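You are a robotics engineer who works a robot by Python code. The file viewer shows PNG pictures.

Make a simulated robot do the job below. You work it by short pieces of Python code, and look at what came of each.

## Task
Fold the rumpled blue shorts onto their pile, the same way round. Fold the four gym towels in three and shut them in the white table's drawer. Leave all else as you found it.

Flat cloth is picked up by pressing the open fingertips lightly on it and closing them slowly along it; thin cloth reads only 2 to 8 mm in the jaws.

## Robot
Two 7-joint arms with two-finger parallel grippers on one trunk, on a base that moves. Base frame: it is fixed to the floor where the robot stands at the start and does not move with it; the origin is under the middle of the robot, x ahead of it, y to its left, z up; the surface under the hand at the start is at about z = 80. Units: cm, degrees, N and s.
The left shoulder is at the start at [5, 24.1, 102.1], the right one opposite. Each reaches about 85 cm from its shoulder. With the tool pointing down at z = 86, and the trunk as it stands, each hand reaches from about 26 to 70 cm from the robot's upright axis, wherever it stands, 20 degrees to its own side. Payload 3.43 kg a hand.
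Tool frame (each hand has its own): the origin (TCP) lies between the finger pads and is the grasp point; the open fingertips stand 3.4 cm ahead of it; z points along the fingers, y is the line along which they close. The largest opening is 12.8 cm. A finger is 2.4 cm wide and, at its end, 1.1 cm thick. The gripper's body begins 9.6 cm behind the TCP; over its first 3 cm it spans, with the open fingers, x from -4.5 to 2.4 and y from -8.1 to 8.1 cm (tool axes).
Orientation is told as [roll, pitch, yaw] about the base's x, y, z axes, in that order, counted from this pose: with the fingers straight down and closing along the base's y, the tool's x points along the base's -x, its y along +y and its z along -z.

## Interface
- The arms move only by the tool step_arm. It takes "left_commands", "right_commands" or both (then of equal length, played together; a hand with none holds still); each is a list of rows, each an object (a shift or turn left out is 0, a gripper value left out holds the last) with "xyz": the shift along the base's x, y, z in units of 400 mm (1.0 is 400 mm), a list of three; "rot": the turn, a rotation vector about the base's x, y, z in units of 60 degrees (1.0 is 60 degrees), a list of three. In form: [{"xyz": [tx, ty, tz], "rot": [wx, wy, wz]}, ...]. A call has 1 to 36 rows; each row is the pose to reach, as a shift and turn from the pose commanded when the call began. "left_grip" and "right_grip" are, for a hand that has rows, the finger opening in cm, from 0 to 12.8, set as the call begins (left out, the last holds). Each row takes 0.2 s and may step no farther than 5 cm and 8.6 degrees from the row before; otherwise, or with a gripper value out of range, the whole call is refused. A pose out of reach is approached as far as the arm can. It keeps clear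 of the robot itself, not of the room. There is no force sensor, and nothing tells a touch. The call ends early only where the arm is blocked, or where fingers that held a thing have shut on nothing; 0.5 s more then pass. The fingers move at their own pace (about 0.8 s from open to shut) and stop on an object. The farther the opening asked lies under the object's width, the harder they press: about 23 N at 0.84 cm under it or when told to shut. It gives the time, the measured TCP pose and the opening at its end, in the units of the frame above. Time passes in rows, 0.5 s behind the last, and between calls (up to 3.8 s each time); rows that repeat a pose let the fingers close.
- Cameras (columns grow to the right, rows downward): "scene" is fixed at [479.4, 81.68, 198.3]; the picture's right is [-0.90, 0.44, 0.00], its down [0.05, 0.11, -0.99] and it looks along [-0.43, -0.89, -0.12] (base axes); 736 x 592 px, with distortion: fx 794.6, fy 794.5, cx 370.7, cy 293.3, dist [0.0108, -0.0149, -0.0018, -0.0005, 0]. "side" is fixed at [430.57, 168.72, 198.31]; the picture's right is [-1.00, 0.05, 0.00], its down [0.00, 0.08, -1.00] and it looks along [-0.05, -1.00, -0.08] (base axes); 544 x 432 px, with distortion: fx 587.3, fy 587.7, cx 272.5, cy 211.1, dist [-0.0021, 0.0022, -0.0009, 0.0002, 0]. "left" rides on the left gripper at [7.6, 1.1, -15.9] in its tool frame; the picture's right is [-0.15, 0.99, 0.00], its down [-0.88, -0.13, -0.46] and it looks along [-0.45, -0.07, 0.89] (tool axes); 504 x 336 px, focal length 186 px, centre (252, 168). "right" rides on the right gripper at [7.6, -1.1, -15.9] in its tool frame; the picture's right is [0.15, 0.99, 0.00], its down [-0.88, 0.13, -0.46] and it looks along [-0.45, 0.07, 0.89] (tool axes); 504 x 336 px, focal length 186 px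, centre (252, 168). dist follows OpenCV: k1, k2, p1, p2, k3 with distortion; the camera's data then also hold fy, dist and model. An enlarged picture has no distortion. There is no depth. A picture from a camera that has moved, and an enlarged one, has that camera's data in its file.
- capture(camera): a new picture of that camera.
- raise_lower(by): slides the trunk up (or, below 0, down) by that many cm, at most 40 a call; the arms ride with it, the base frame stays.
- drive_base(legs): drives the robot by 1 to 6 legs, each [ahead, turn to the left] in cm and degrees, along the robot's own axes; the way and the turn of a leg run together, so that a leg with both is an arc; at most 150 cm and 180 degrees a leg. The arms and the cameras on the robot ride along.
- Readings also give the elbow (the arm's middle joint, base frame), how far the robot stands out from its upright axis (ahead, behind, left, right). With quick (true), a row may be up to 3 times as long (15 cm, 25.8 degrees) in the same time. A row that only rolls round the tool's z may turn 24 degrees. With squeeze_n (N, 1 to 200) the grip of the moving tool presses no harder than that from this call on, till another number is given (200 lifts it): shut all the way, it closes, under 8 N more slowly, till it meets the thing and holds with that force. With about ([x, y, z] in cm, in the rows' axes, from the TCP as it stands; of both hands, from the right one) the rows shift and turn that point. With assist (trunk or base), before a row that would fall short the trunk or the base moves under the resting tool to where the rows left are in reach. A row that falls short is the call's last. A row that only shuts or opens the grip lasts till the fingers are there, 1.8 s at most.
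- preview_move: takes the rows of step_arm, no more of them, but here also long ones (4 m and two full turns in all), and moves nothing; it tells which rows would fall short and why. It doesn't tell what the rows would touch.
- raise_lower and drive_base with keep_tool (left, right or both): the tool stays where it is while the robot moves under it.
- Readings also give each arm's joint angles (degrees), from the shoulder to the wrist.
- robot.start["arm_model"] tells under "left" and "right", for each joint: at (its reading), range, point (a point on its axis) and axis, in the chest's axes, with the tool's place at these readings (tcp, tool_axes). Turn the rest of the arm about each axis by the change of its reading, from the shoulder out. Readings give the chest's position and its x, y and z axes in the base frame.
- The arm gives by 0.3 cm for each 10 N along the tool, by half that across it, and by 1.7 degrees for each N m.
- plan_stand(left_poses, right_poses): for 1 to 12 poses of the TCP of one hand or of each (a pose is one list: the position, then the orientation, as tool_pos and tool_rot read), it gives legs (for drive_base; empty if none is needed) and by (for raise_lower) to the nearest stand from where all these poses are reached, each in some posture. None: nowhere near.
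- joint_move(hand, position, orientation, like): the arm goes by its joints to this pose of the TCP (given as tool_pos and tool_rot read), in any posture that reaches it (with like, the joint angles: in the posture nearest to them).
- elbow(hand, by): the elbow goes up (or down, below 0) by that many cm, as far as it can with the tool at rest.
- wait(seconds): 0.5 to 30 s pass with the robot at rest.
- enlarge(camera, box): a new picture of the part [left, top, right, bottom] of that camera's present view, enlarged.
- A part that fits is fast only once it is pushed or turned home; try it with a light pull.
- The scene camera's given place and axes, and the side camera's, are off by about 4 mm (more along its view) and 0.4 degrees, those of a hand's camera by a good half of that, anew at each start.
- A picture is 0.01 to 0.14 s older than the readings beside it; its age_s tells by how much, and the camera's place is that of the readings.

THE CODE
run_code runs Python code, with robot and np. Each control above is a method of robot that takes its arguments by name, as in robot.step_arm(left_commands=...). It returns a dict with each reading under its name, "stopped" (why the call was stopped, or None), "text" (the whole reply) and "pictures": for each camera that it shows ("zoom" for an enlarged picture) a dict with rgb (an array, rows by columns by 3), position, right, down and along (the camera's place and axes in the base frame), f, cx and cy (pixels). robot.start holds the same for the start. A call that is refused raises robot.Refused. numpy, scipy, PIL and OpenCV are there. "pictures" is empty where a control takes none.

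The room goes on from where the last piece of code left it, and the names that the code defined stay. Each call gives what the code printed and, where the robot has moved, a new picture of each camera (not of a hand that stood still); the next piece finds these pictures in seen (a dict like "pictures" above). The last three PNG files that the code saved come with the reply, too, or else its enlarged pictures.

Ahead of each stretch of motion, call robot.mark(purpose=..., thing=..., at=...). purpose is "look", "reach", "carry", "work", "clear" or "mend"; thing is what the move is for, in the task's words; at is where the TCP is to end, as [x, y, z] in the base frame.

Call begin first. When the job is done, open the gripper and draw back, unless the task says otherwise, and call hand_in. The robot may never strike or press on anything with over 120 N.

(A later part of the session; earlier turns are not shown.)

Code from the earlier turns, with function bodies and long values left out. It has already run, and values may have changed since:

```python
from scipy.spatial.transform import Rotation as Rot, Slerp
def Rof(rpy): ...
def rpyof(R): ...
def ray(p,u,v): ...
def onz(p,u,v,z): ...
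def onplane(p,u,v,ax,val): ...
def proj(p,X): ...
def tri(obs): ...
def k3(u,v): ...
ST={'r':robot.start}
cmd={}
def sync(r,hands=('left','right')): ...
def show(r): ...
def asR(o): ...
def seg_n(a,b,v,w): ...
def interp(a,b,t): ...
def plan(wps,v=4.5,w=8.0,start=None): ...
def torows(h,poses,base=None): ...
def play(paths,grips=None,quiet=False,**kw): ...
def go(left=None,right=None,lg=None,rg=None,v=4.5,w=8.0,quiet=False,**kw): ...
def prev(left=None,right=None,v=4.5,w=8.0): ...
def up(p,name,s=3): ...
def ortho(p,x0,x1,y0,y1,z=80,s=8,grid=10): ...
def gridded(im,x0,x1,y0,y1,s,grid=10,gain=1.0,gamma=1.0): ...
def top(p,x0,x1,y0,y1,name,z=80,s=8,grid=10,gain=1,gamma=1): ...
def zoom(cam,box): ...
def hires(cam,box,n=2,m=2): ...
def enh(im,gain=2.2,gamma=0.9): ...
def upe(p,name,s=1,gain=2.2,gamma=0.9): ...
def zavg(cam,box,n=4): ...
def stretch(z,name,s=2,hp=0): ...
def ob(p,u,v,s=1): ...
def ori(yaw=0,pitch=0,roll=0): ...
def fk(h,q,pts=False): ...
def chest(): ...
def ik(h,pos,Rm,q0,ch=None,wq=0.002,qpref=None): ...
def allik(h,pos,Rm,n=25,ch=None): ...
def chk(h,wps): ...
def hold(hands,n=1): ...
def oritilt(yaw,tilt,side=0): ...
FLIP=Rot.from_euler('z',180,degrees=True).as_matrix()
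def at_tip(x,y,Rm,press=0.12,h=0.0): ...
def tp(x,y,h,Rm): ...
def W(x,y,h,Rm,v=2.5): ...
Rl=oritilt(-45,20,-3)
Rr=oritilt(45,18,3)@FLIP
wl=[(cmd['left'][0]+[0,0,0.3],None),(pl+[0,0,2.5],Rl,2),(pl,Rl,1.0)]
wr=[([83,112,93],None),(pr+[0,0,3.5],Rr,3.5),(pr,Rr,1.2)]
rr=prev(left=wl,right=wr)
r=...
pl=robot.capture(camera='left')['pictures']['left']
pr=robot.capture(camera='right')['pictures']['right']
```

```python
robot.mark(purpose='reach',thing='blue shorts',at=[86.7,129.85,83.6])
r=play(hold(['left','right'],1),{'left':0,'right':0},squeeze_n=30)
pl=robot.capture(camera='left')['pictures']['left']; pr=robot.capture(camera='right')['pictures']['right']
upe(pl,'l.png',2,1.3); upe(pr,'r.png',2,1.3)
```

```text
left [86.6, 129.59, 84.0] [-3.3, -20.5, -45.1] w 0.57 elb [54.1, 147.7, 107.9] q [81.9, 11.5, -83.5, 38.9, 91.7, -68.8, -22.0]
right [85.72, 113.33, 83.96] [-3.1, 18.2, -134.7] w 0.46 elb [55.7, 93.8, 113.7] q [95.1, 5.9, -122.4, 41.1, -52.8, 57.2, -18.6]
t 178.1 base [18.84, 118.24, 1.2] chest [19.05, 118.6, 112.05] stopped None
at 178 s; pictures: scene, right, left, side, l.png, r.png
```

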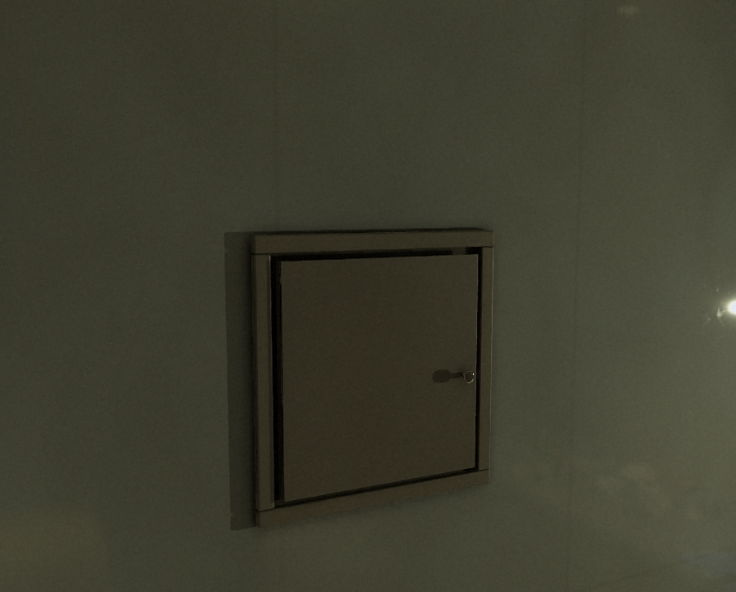

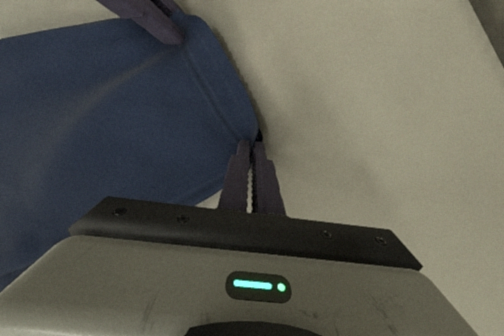

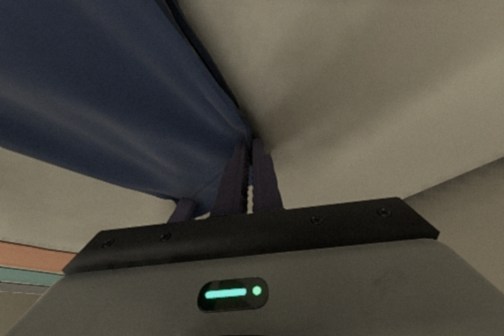

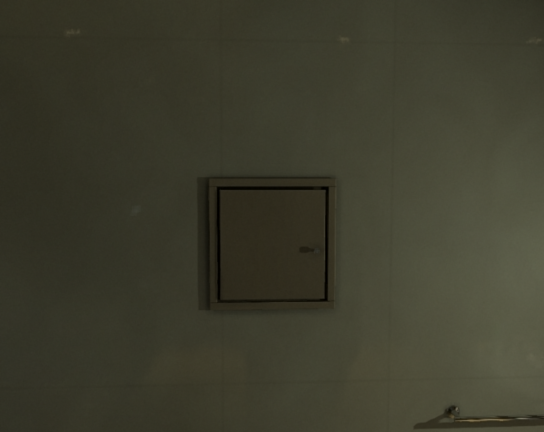

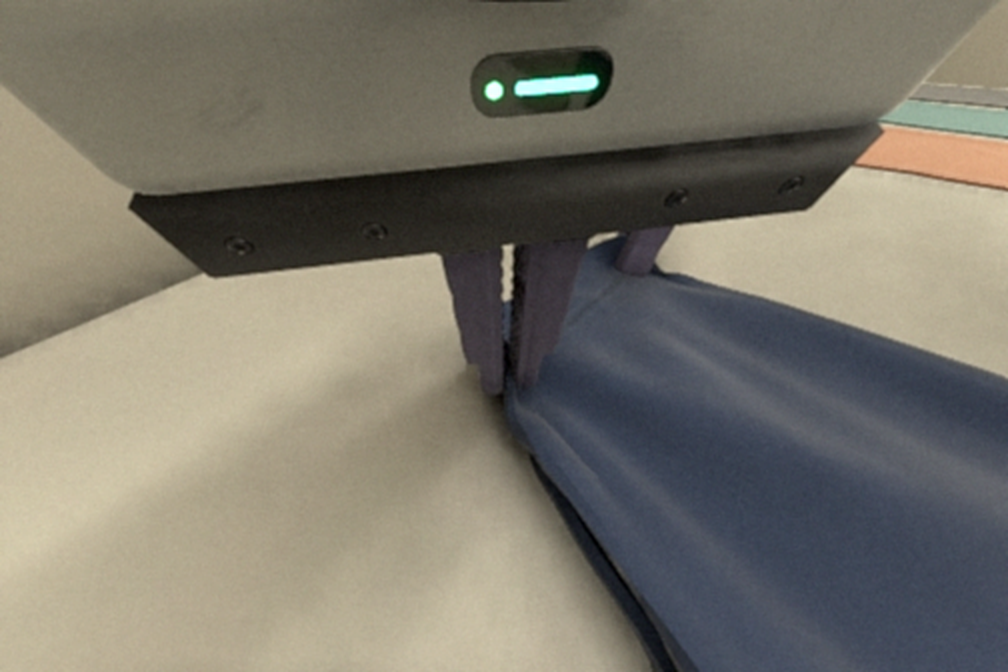

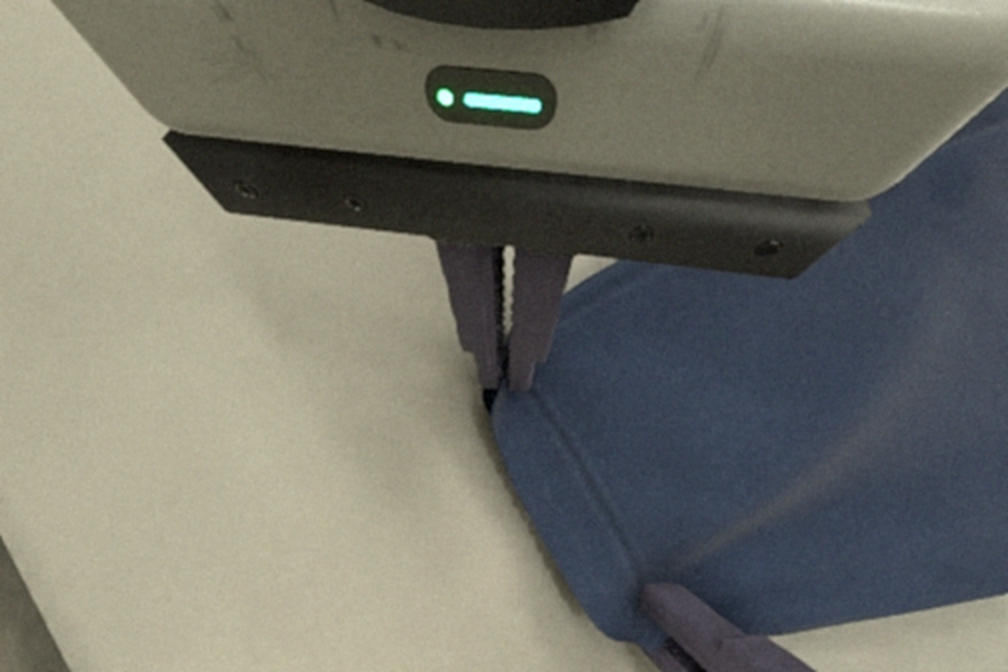

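```python
def LR(x,h,yaw,tilt,v=3.5,dy=0,dxl=1.0,side=0):
    return (W(x+dxl,128.3+dy,h,oritilt(-yaw,tilt,-side),v), W(x,114.4+dy,h,oritilt(yaw,tilt,side)@FLIP,v))
seq=[LR(88,1.8,45,22,2.5,side=2),LR(90.5,4,45,28,2.5),LR(88,9,48,26,dy=0.2),LR(82.5,15,58,24,dy=0.6),LR(75,19,72,22,dy=1.2),LR(67,20.5,88,20,dy=2)]
seq2=[LR(59.5,19,104,20,dy=2.7),LR(52,15,118,20,dy=3.4),LR(46.5,8.5,130,20,dy=4),LR(44.5,2.5,135,20,dy=4.2)]
rr=prev(left=[s[0] for s in seq+seq2],right=[s[1] for s in seq+seq2])
chk('left',[s[0] for s in seq+seq2]); chk('right',[s[1] for s in seq+seq2])
```

```text
every row is in reach
left [ 88.18 129.28  84.95] [ 83.   8. -83.  33.  92. -68. -25.] 0.0 [ 54. 146. 108.]
left [ 90.37 129.43  87.  ] [ 83.  10. -81.  35.  92. -63. -25.] 0.0 [ 54. 147. 109.]
left [ 88.   129.61  92.06] [ 88.  15. -82.  45.  92. -70. -21.] 0.0 [ 54. 150. 111.]
left [ 82.77 130.07  98.11] [ 93.  23. -80.  60.  96. -79. -22.] 0.0 [ 53. 154. 114.]
left [ 75.61 130.71 102.15] [ 96.  31. -77.  75. 101. -87. -27.] 0.0 [ 51. 157. 115.]
left [ 67.96 131.46 103.69] [ 97.  37. -75.  89. 107. -93. -34.] 0.0 [ 49. 161. 116.]
left [ 60.78 132.13 102.19] [ 94.  44. -73. 103. 112. -94. -42.] 0.0 [ 47. 163. 114.]
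left [ 53.55 132.73  98.19] [ 89.  50. -72. 118. 113. -92. -48.] 0.0 [ 44. 166. 112.]
left [ 48.25 133.19  91.69] [ 81.  54. -76. 128. 107. -87. -56.] 0.0 [ 43. 167. 110.]
left [ 46.32 133.32  85.69] [ 74.  55. -82. 131.  98. -83. -62.] 0.0 [ 42. 167. 107.]
right [ 87.18 113.42  84.95] [  96.    7. -122.   42.  -53.   54.  -19.] 0.0 [ 56.  93. 114.]
right [ 89.37 113.27  87.  ] [  97.    9. -121.   44.  -54.   48.  -19.] 0.0 [ 55.  92. 115.]
right [ 87.   113.49  92.06] [ 104.   12. -121.   52.  -54.   53.  -17.] 0.0 [ 55.  91. 119.]
right [ 81.77 113.83  98.11] [ 113.   17. -118.   64.  -53.   59.  -20.] 0.0 [ 53.  88. 123.]
right [ 74.61 114.39 102.15] [ 119.   23. -115.   77.  -51.   65.  -26.] 0.0 [ 51.  85. 126.]
right [ 66.96 115.24 103.69] [ 123.   27. -111.   90.  -50.   69.  -33.] 0.0 [ 49.  83. 127.]
right [ 59.78 115.97 102.19] [ 123.   30. -108.  102.  -50.   68.  -40.] 0.0 [ 49.  81. 127.]
right [ 52.55 116.77  98.19] [ 120.   31. -108.  115.  -53.   63.  -43.] 0.0 [ 49.  81. 125.]
right [ 47.25 117.51  91.69] [ 114.   27. -111.  123.  -61.   56.  -46.] 0.0 [ 51.  83. 123.]
right [ 45.32 117.78  85.69] [ 108.   23. -117.  124.  -70.   50.  -46.] 0.0 [ 53.  85. 121.]
at 178 s; pictures: scene, side
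```

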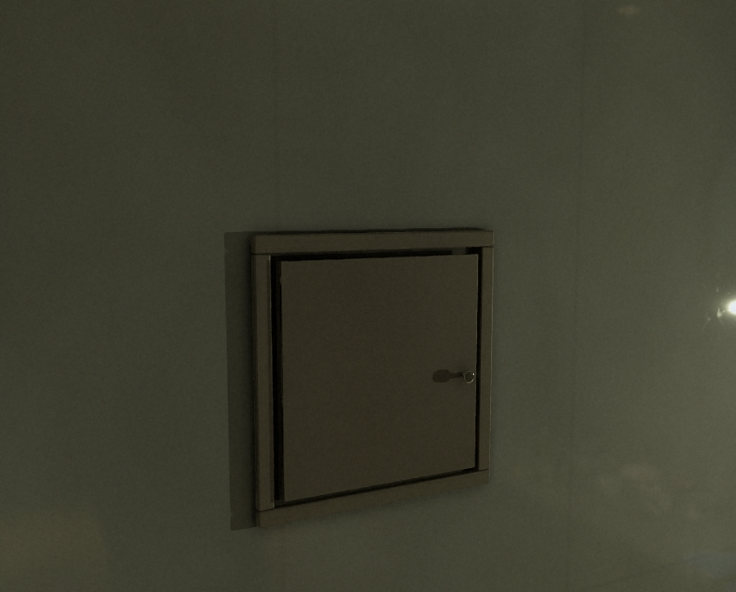

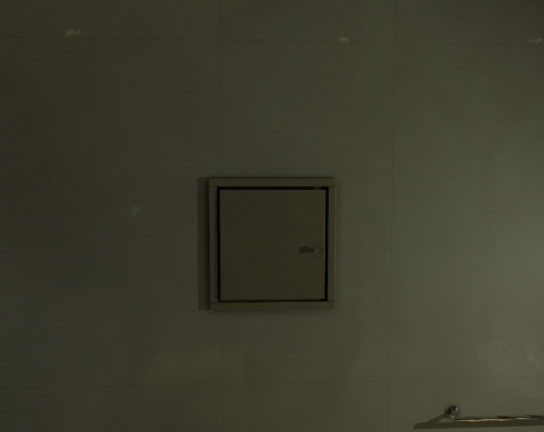

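```python
robot.mark(purpose='work',thing='blue shorts',at=[46,133,85.7])
r=go(left=[s[0] for s in seq],right=[s[1] for s in seq],squeeze_n=200)
pl=robot.capture(camera='left')['pictures']['left']; pr=robot.capture(camera='right')['pictures']['right']
upe(pl,'l.png',2,1.3); upe(pr,'r.png',2,1.3)
top(pl,30,100,100,160,'t.png',s=12,grid=5,gain=1.5)
```

```text
left [67.88, 131.33, 103.65] [0.0, -20.2, -87.8] w 0.53 elb [48.9, 160.6, 115.4] q [96.2, 37.3, -73.7, 89.5, 106.5, -93.2, -32.8]
right [67.02, 115.2, 103.71] [0.5, 20.2, -91.9] w 0.38 elb [48.9, 82.8, 127.4] q [124.3, 26.9, -112.5, 90.5, -49.3, 67.7, -33.1]
t 181.5 base [18.84, 118.24, 1.2] chest [19.2, 118.6, 112.01] stopped None
at 182 s; pictures: scene, right, left, side, l.png, r.png, t.png
```

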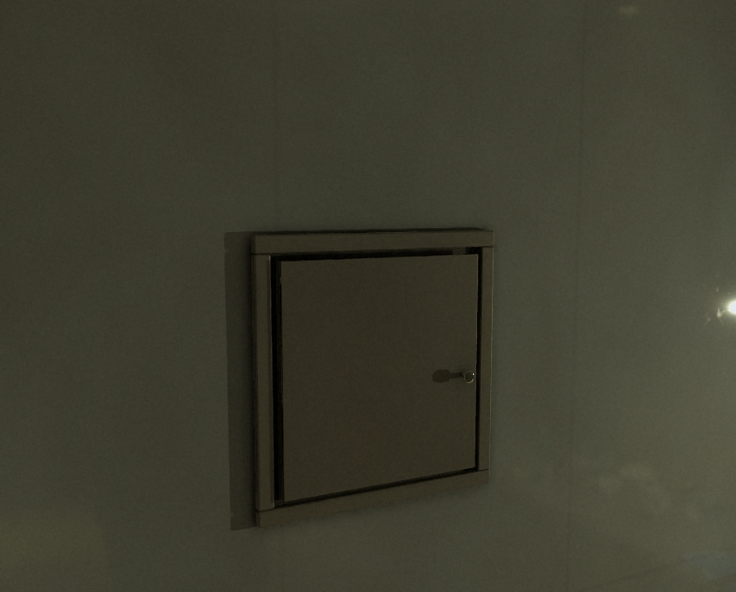

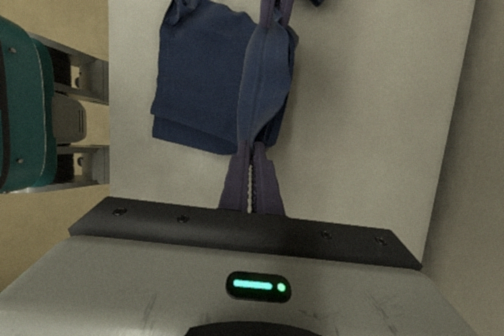

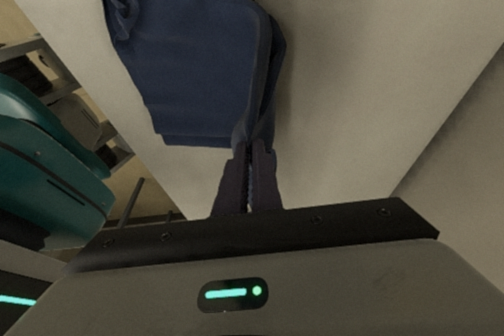

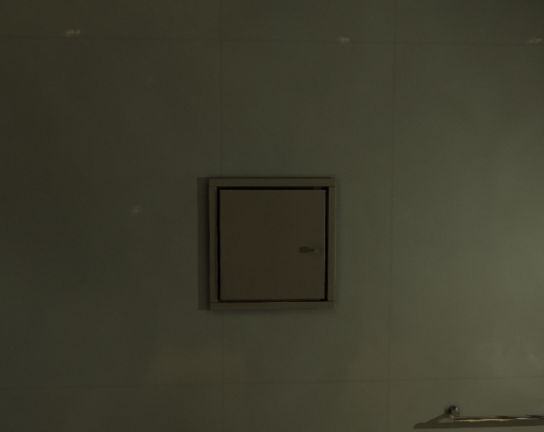

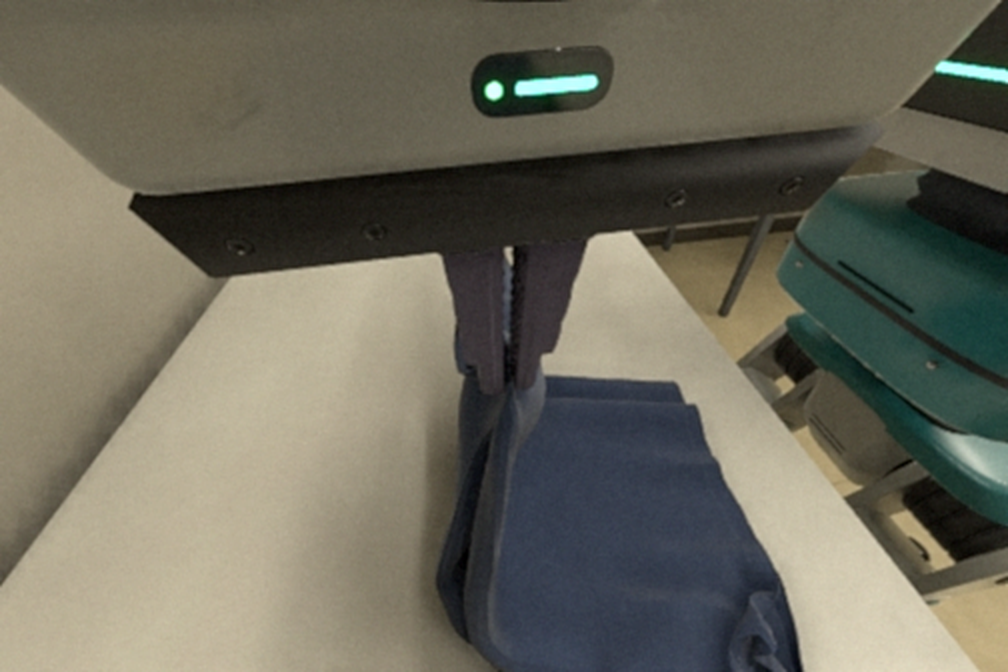

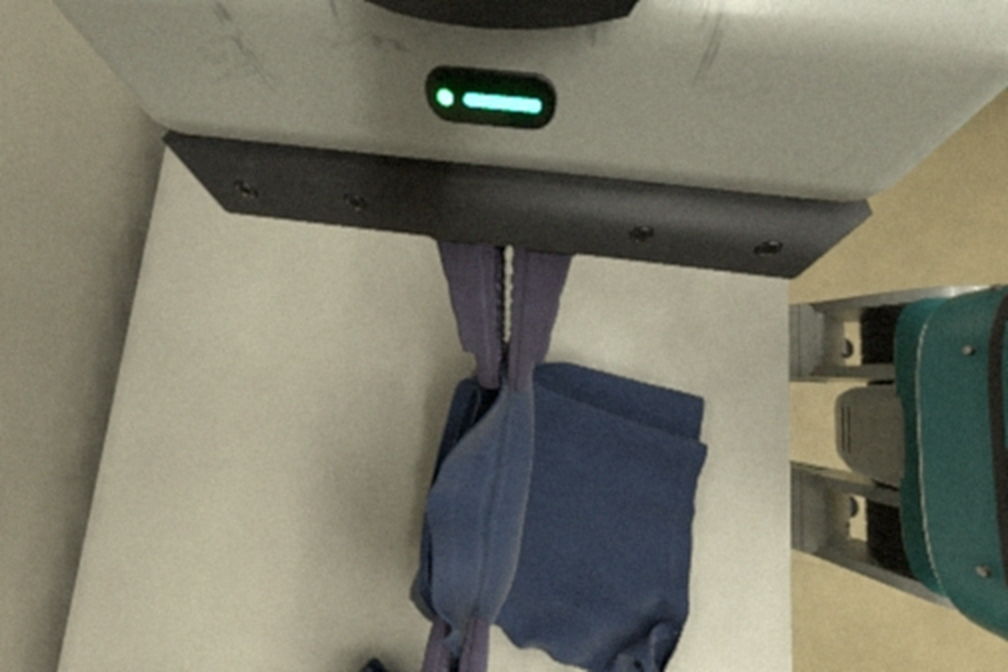

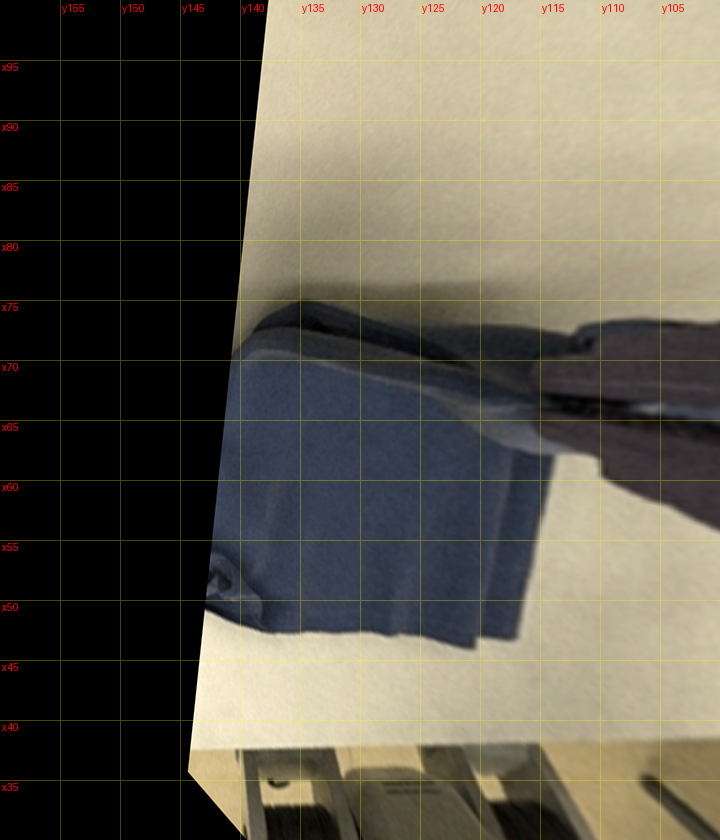

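```python
top(pr,30,100,100,160,'t.png',s=12,grid=5,gain=1.8)
z=zavg('right',[130,0,330,170]) if 'zavg' in globals() else None
upe(z,'z.png',1.5,2.0)
```

```text
at 182 s; pictures: t.png, z.png
```

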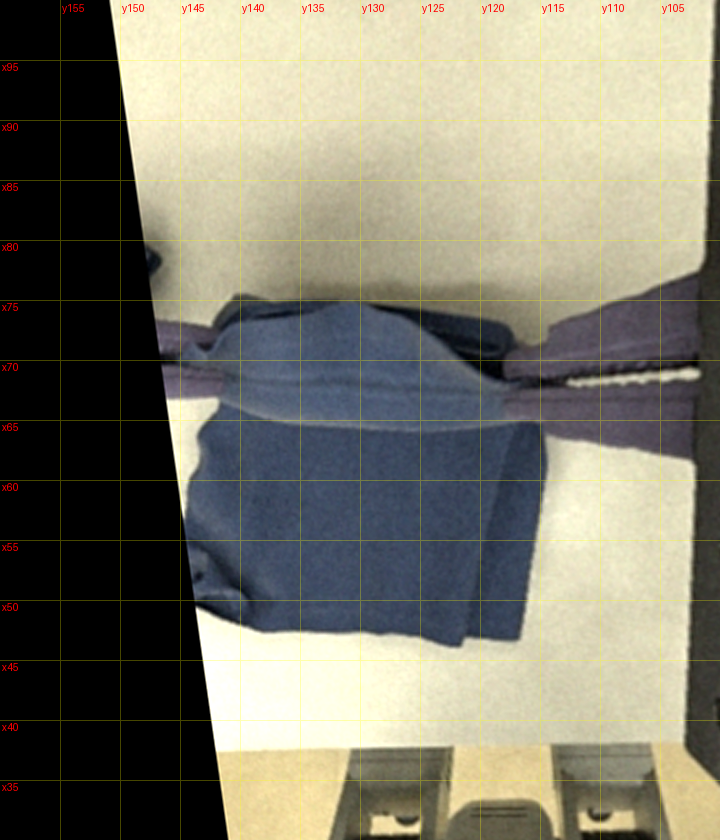

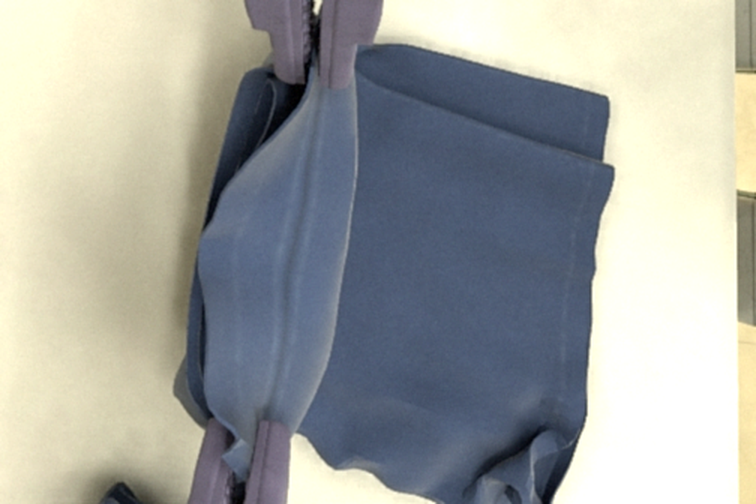

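```python
zr=zavg('right',[215,80,315,170],6); upe(zr,'z.png',2,3.0,0.7)
zl=zavg('left',[200,60,320,190],6); upe(zl,'z2.png',2,3.0,0.7)
zl2=zavg('left',[200,0,320,90],6); upe(zl2,'z3.png',2,3.0,0.7)
```

```text
at 182 s; pictures: z.png, z2.png, z3.png
```

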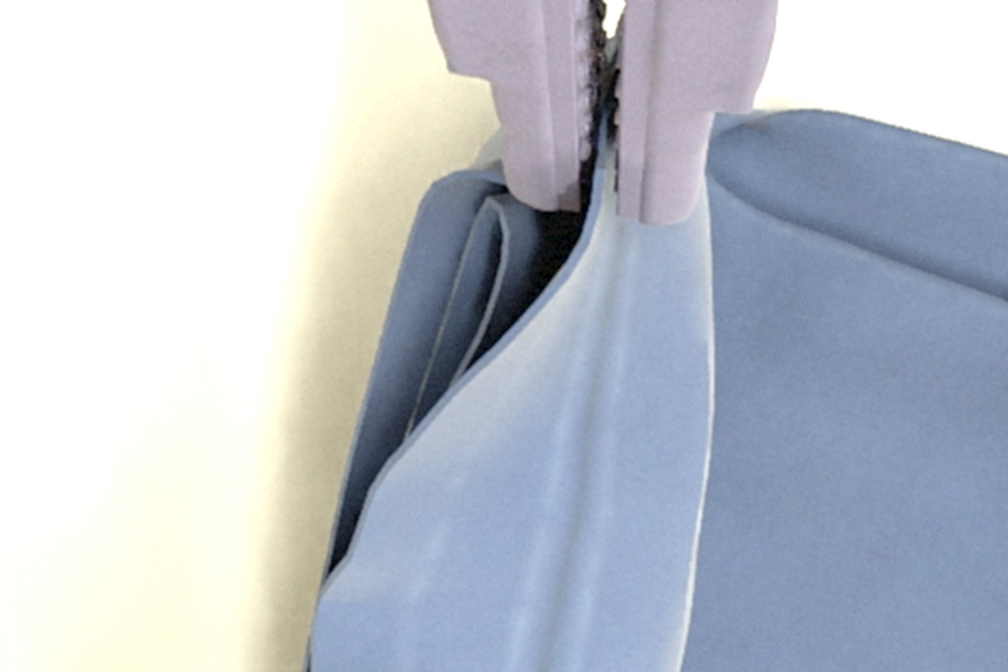

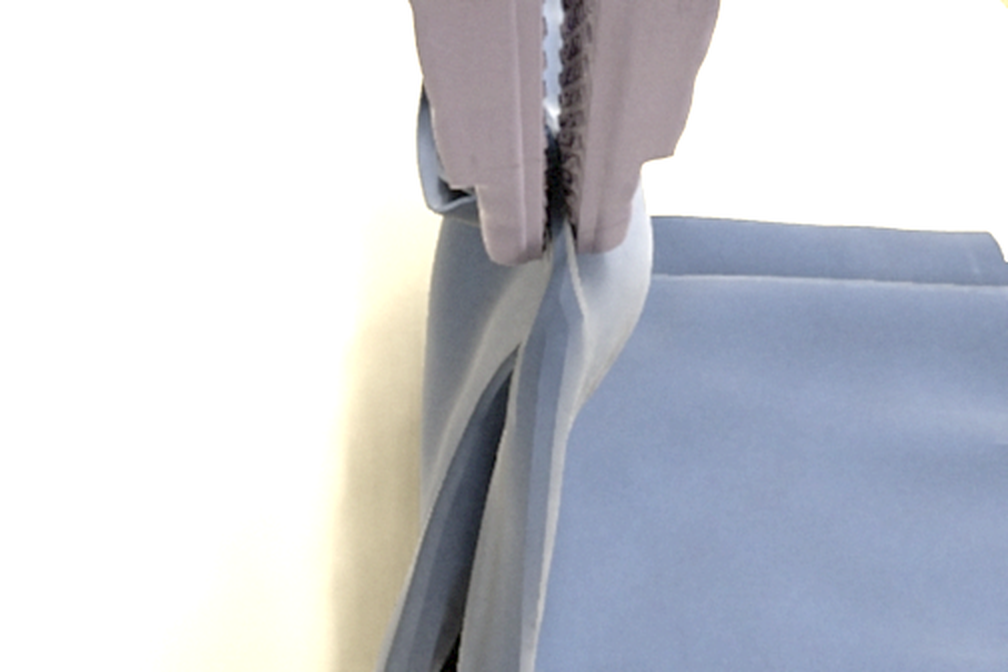

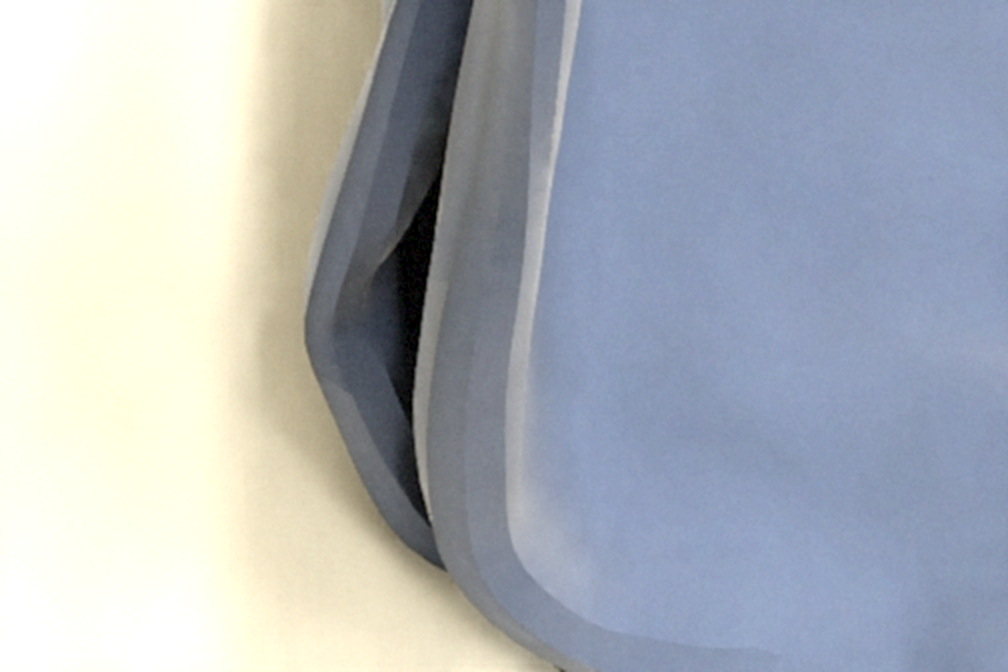

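```python
def Ry(a): return Rot.from_euler('y',a,degrees=True).as_matrix()
def Rx(a): return Rot.from_euler('x',a,degrees=True).as_matrix()
def Rz(a): return Rot.from_euler('z',a,degrees=True).as_matrix()
def LR(x,h,yaw,tilt,v=3.5,dy=0,dxl=1.0,pit=0):
    return (W(x+dxl,128.3+dy,h,Ry(pit)@oritilt(-yaw,tilt),v), W(x,114.4+dy,h,Ry(pit)@oritilt(yaw,tilt)@FLIP,v))
seq2=[LR(59.5,19.5,98,20,dy=2.6,pit=-6),LR(51.5,16,108,20,dy=3.2,dxl=1.3,pit=-12),LR(45,9.5,118,20,dy=3.7,dxl=1.6,pit=-16,v=3),LR(41.7,2.2,122,20,dy=4.0,dxl=1.8,pit=-18,v=2.5)]
rr=prev(left=[s[0] for s in seq2],right=[s[1] for s in seq2])
if 'every row' in rr['text']:
    r=go(left=[s[0] for s in seq2],right=[s[1] for s in seq2])
    pl=robot.capture(camera='left')['pictures']['left']; pr=robot.capture(camera='right')['pictures']['right']
    upe(pl,'l.png',2,1.5); upe(pr,'r.png',2,1.5)
    top(pl,30,80,100,160,'t.png',s=12,grid=5,gain=1.5,z=81)
```

```text
left hand would fall short: row 10, 11, 12, 13, 14 (row 10: joint 4 at its end (1 is at the shoulder); short by 2.5 cm and 3.0 degrees; the last pose is in reach with the trunk moved by -20.0 cm; with assist the robot looks for a place from which the rows are in reach)
right hand would fall short: row 12, 13, 14 (row 12: joint 4 at its end (1 is at the shoulder); short by 1.1 cm and 1.0 degrees; no clear posture reaches the last pose from here; it does with the base -10.0 cm ahead and 0.0 to the left; it does with the tool turned by [-9.0, 12.0, 3.0] degrees about the base axes; with assist the robot looks for a place from which the rows are in reach)
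at 182 s; pictures: scene, side
```

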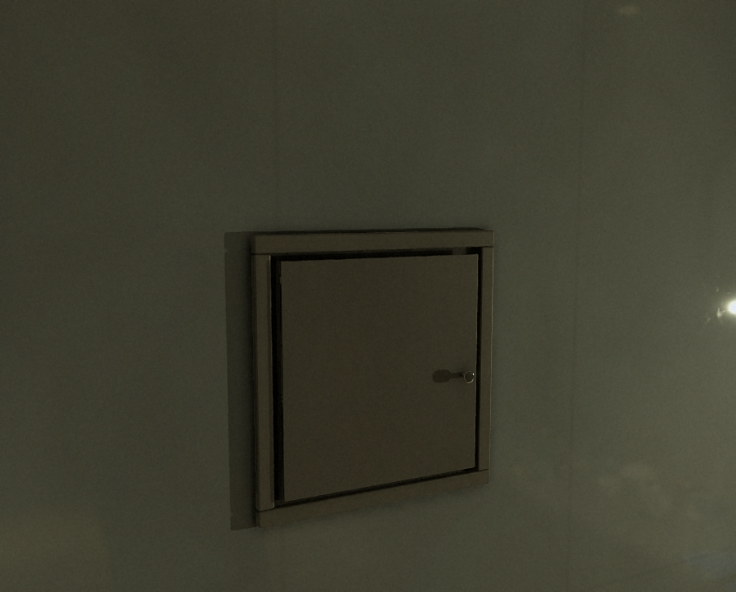

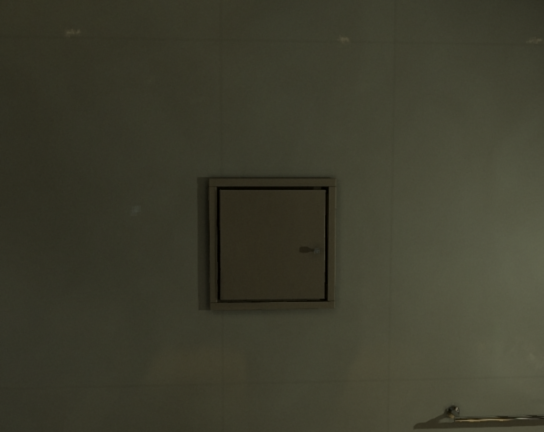

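```python
r=robot.drive_base(legs=[[-12,0]]); sync(r); show(r)
seq2=[LR(50.5,15.5,100,20,dy=2.9,dxl=1.3,pit=-8),LR(45,9.5,114,20,dy=3.6,dxl=1.6,pit=-16,v=3),LR(41.7,2.2,122,20,dy=4.0,dxl=1.8,pit=-22,v=2.5)]
rr=prev(left=[s[0] for s in seq2],right=[s[1] for s in seq2])
if 'every row' in rr['text']:
    r=go(left=[s[0] for s in seq2],right=[s[1] for s in seq2])
pl=robot.capture(camera='left')['pictures']['left']; pr=robot.capture(camera='right')['pictures']['right']
upe(pl,'l.png',2,1.5); upe(pr,'r.png',2,1.5)
top(pl,30,80,100,160,'t.png',s=12,grid=5,gain=1.5,z=81)
```

```text
left [56.16, 131.08, 103.66] [-0.1, -20.0, -88.1] w 0.53 elb [37.2, 160.2, 115.4] q [96.2, 37.0, -73.7, 89.1, 106.6, -93.5, -33.3]
right [55.16, 115.01, 103.72] [0.4, 20.2, -91.9] w 0.38 elb [37.2, 82.5, 127.4] q [124.3, 26.8, -112.5, 90.5, -49.2, 67.7, -33.0]
t 183.9 base [7.46, 118.39, 1.2] chest [7.4, 118.35, 112.01] stopped None
every row is in reach
left [42.89, 133.3, 85.4] [18.7, -7.8, -126.5] w 0.53 elb [28.3, 168.5, 107.3] q [73.8, 59.0, -82.5, 134.6, 74.0, -71.7, -50.6]
right [41.05, 117.45, 85.42] [18.6, 7.4, -53.3] w 0.38 elb [39.6, 87.0, 126.0] q [120.2, 17.7, -127.6, 130.4, -104.6, 39.2, -8.1]
t 187.1 base [7.41, 118.39, 1.1] chest [7.36, 118.35, 111.96] stopped None
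at 187 s; pictures: scene, right, left, side, l.png, r.png, t.png
```

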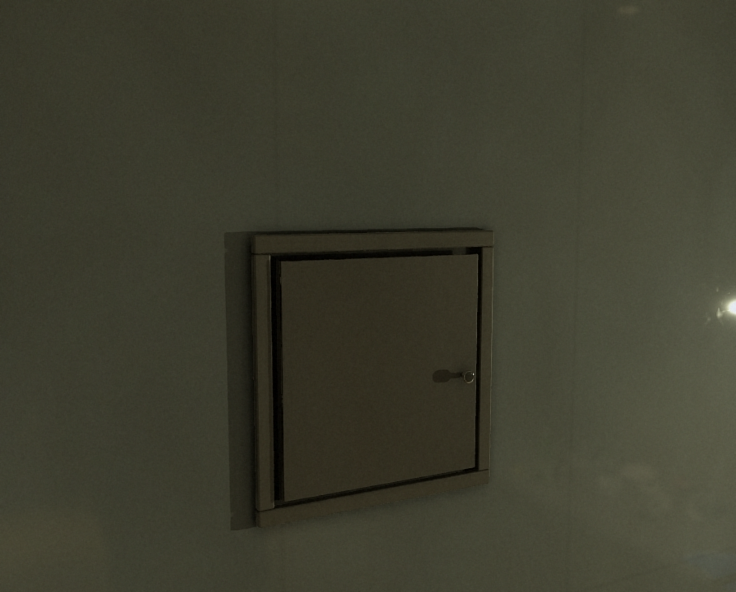

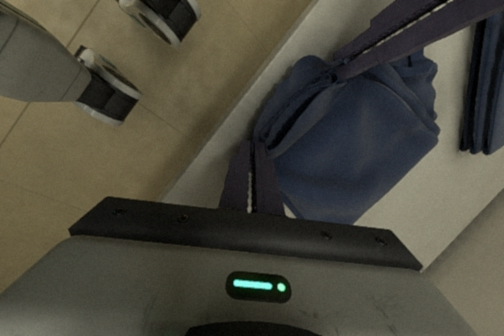

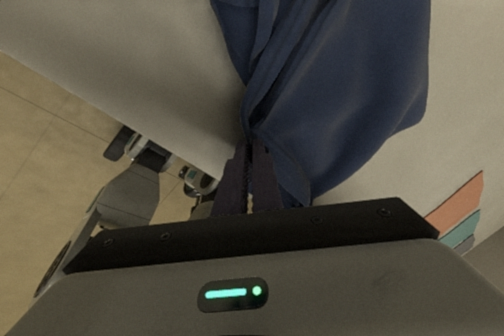

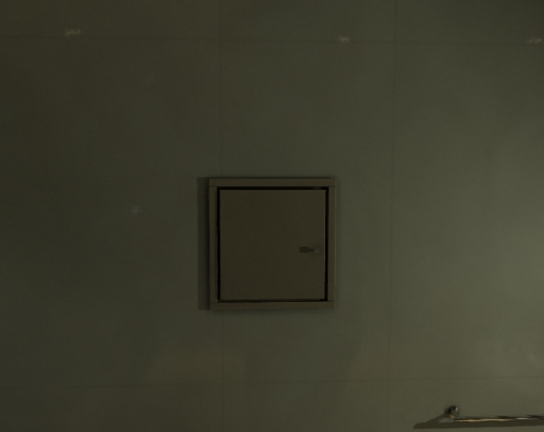

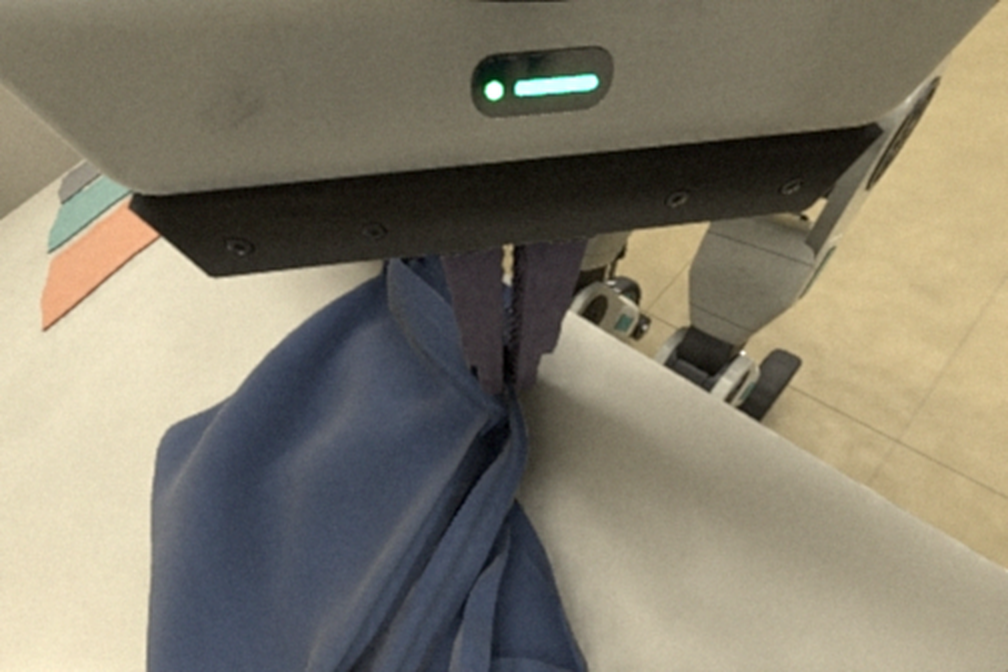

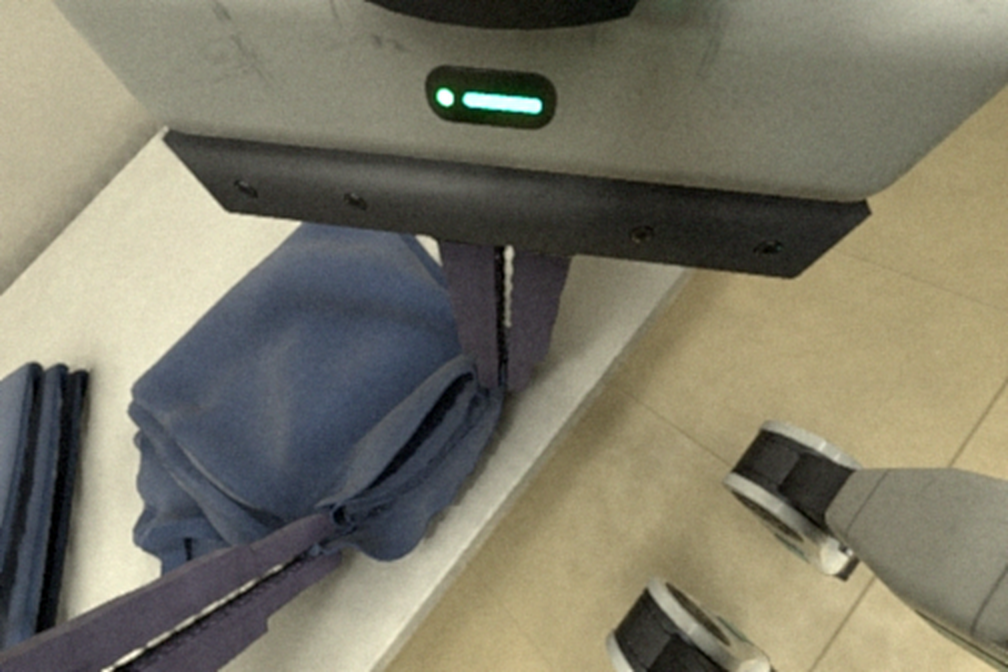

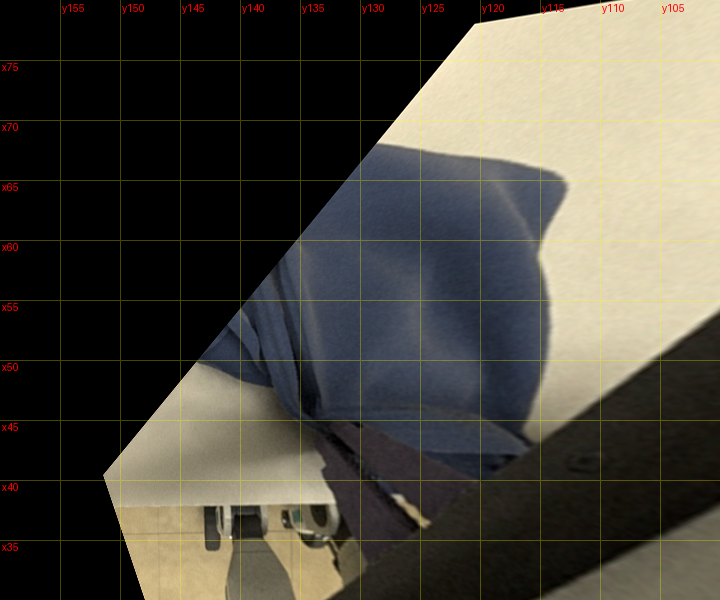

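```python
zr=zavg('right',[240,30,400,170],6); upe(zr,'z.png',2,2.6,0.7)
zl=zavg('left',[210,60,350,220],6); upe(zl,'z2.png',2,2.6,0.7)
top(pr,30,80,100,160,'t.png',s=12,grid=5,gain=1.8,z=81)
```

```text
at 187 s; pictures: z.png, z2.png, t.png
```

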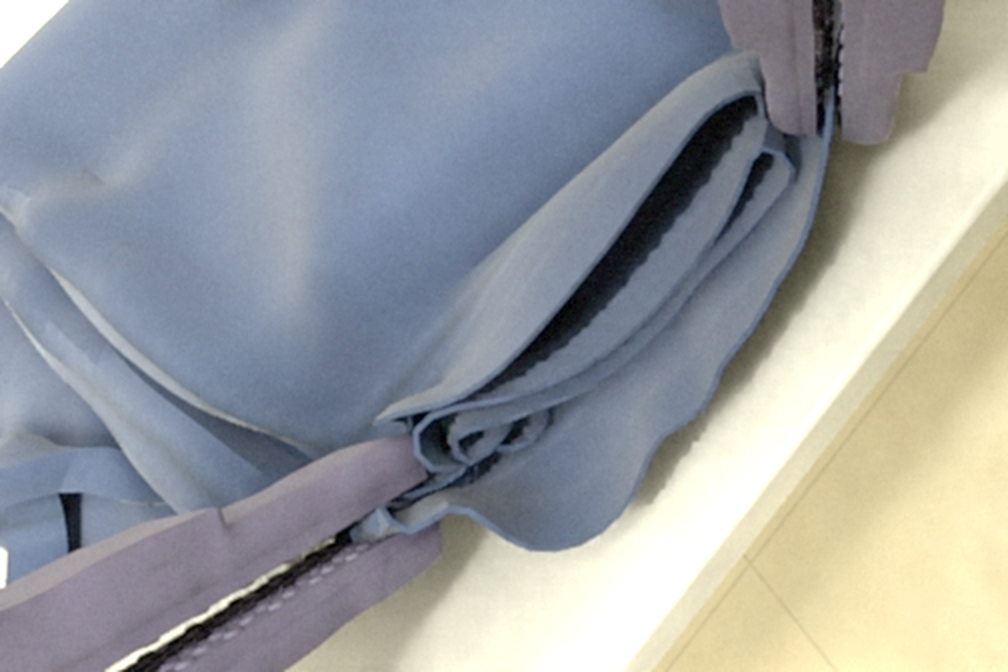

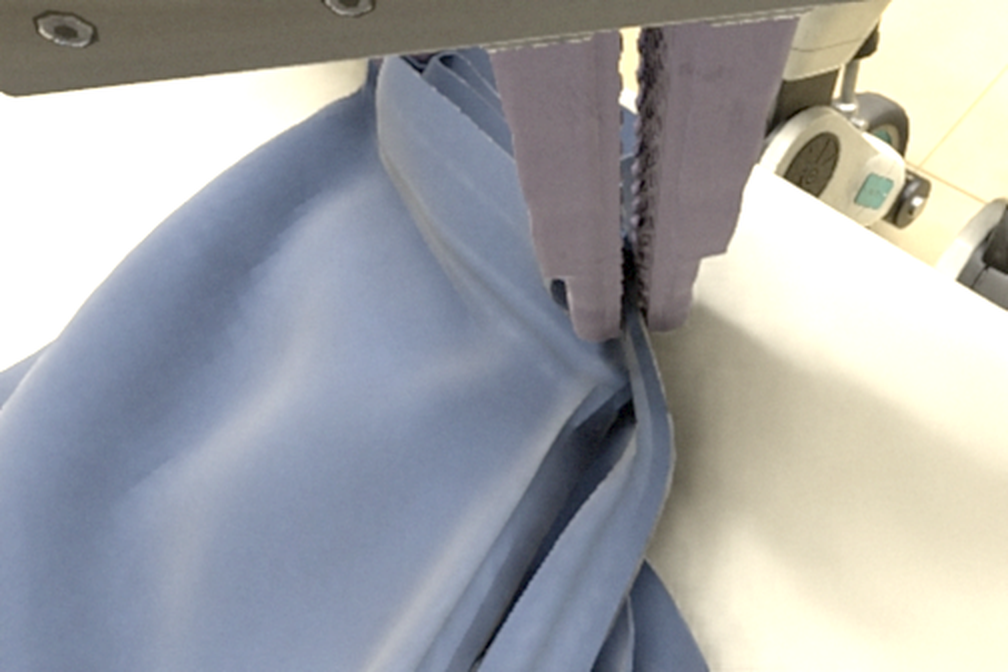

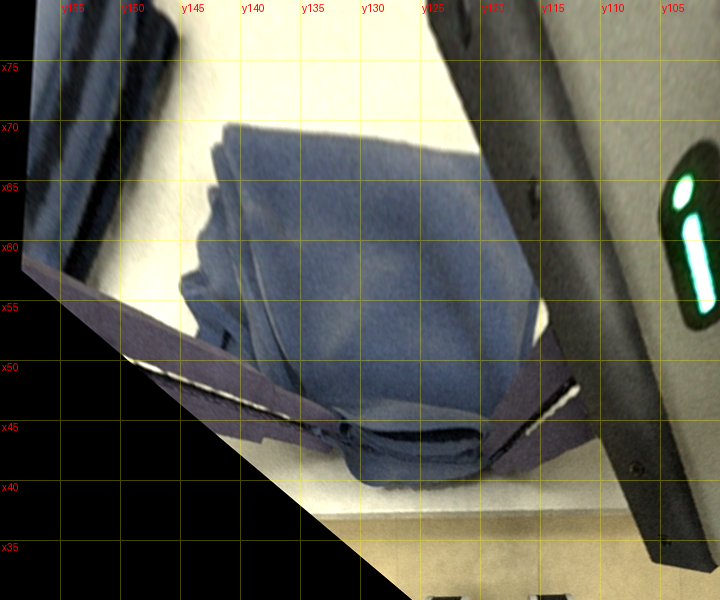

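```python
robot.mark(purpose='clear',thing='blue shorts',at=[48,140,108])
pL=cmd['left'][0]; pR=cmd['right'][0]
wl=[(pL+[0,0,0.0],None),(pL+[-0.3,0.5,0.2],None,0.3),(pL+[-1,2.0,3],None,2),(pL+[0,5,10],None),([50,143,108],oritilt(-90,5))]
wr=[(pR+[0,0,0.0],None),(pR+[-0.3,-0.5,0.2],None,0.3),(pR+[-1,-2.0,3],None,2),(pR+[0,-4,10],None),([50,112,108],oritilt(90,10)@FLIP)]
rr=prev(left=wl,right=wr)
if 'every row' in rr['text']:
    r=go(left=wl,right=wr,lg=3.5,rg=3.5)
pl=robot.capture(camera='left')['pictures']['left']; pr=robot.capture(camera='right')['pictures']['right']
upe(pl,'l.png',2,1.5); upe(pr,'r.png',2,1.5)
top(pr,30,80,100,160,'t.png',s=12,grid=5,gain=1.8,z=81)
```

```text
every row is in reach
left [50.06, 142.93, 107.98] [-0.3, -4.8, -89.8] w 3.53 elb [31.6, 165.3, 119.5] q [109.2, 49.6, -79.8, 98.0, 110.3, -108.7, -37.0]
right [49.91, 112.07, 108.0] [-0.1, 9.9, -90.0] w 3.5 elb [33.3, 83.0, 132.5] q [137.1, 25.7, -116.6, 95.7, -43.6, 76.6, -31.6]
t 195.0 base [7.42, 118.07, 1.1] chest [7.36, 118.35, 112.11] stopped None
at 195 s; pictures: scene, right, left, side, l.png, r.png, t.png
```

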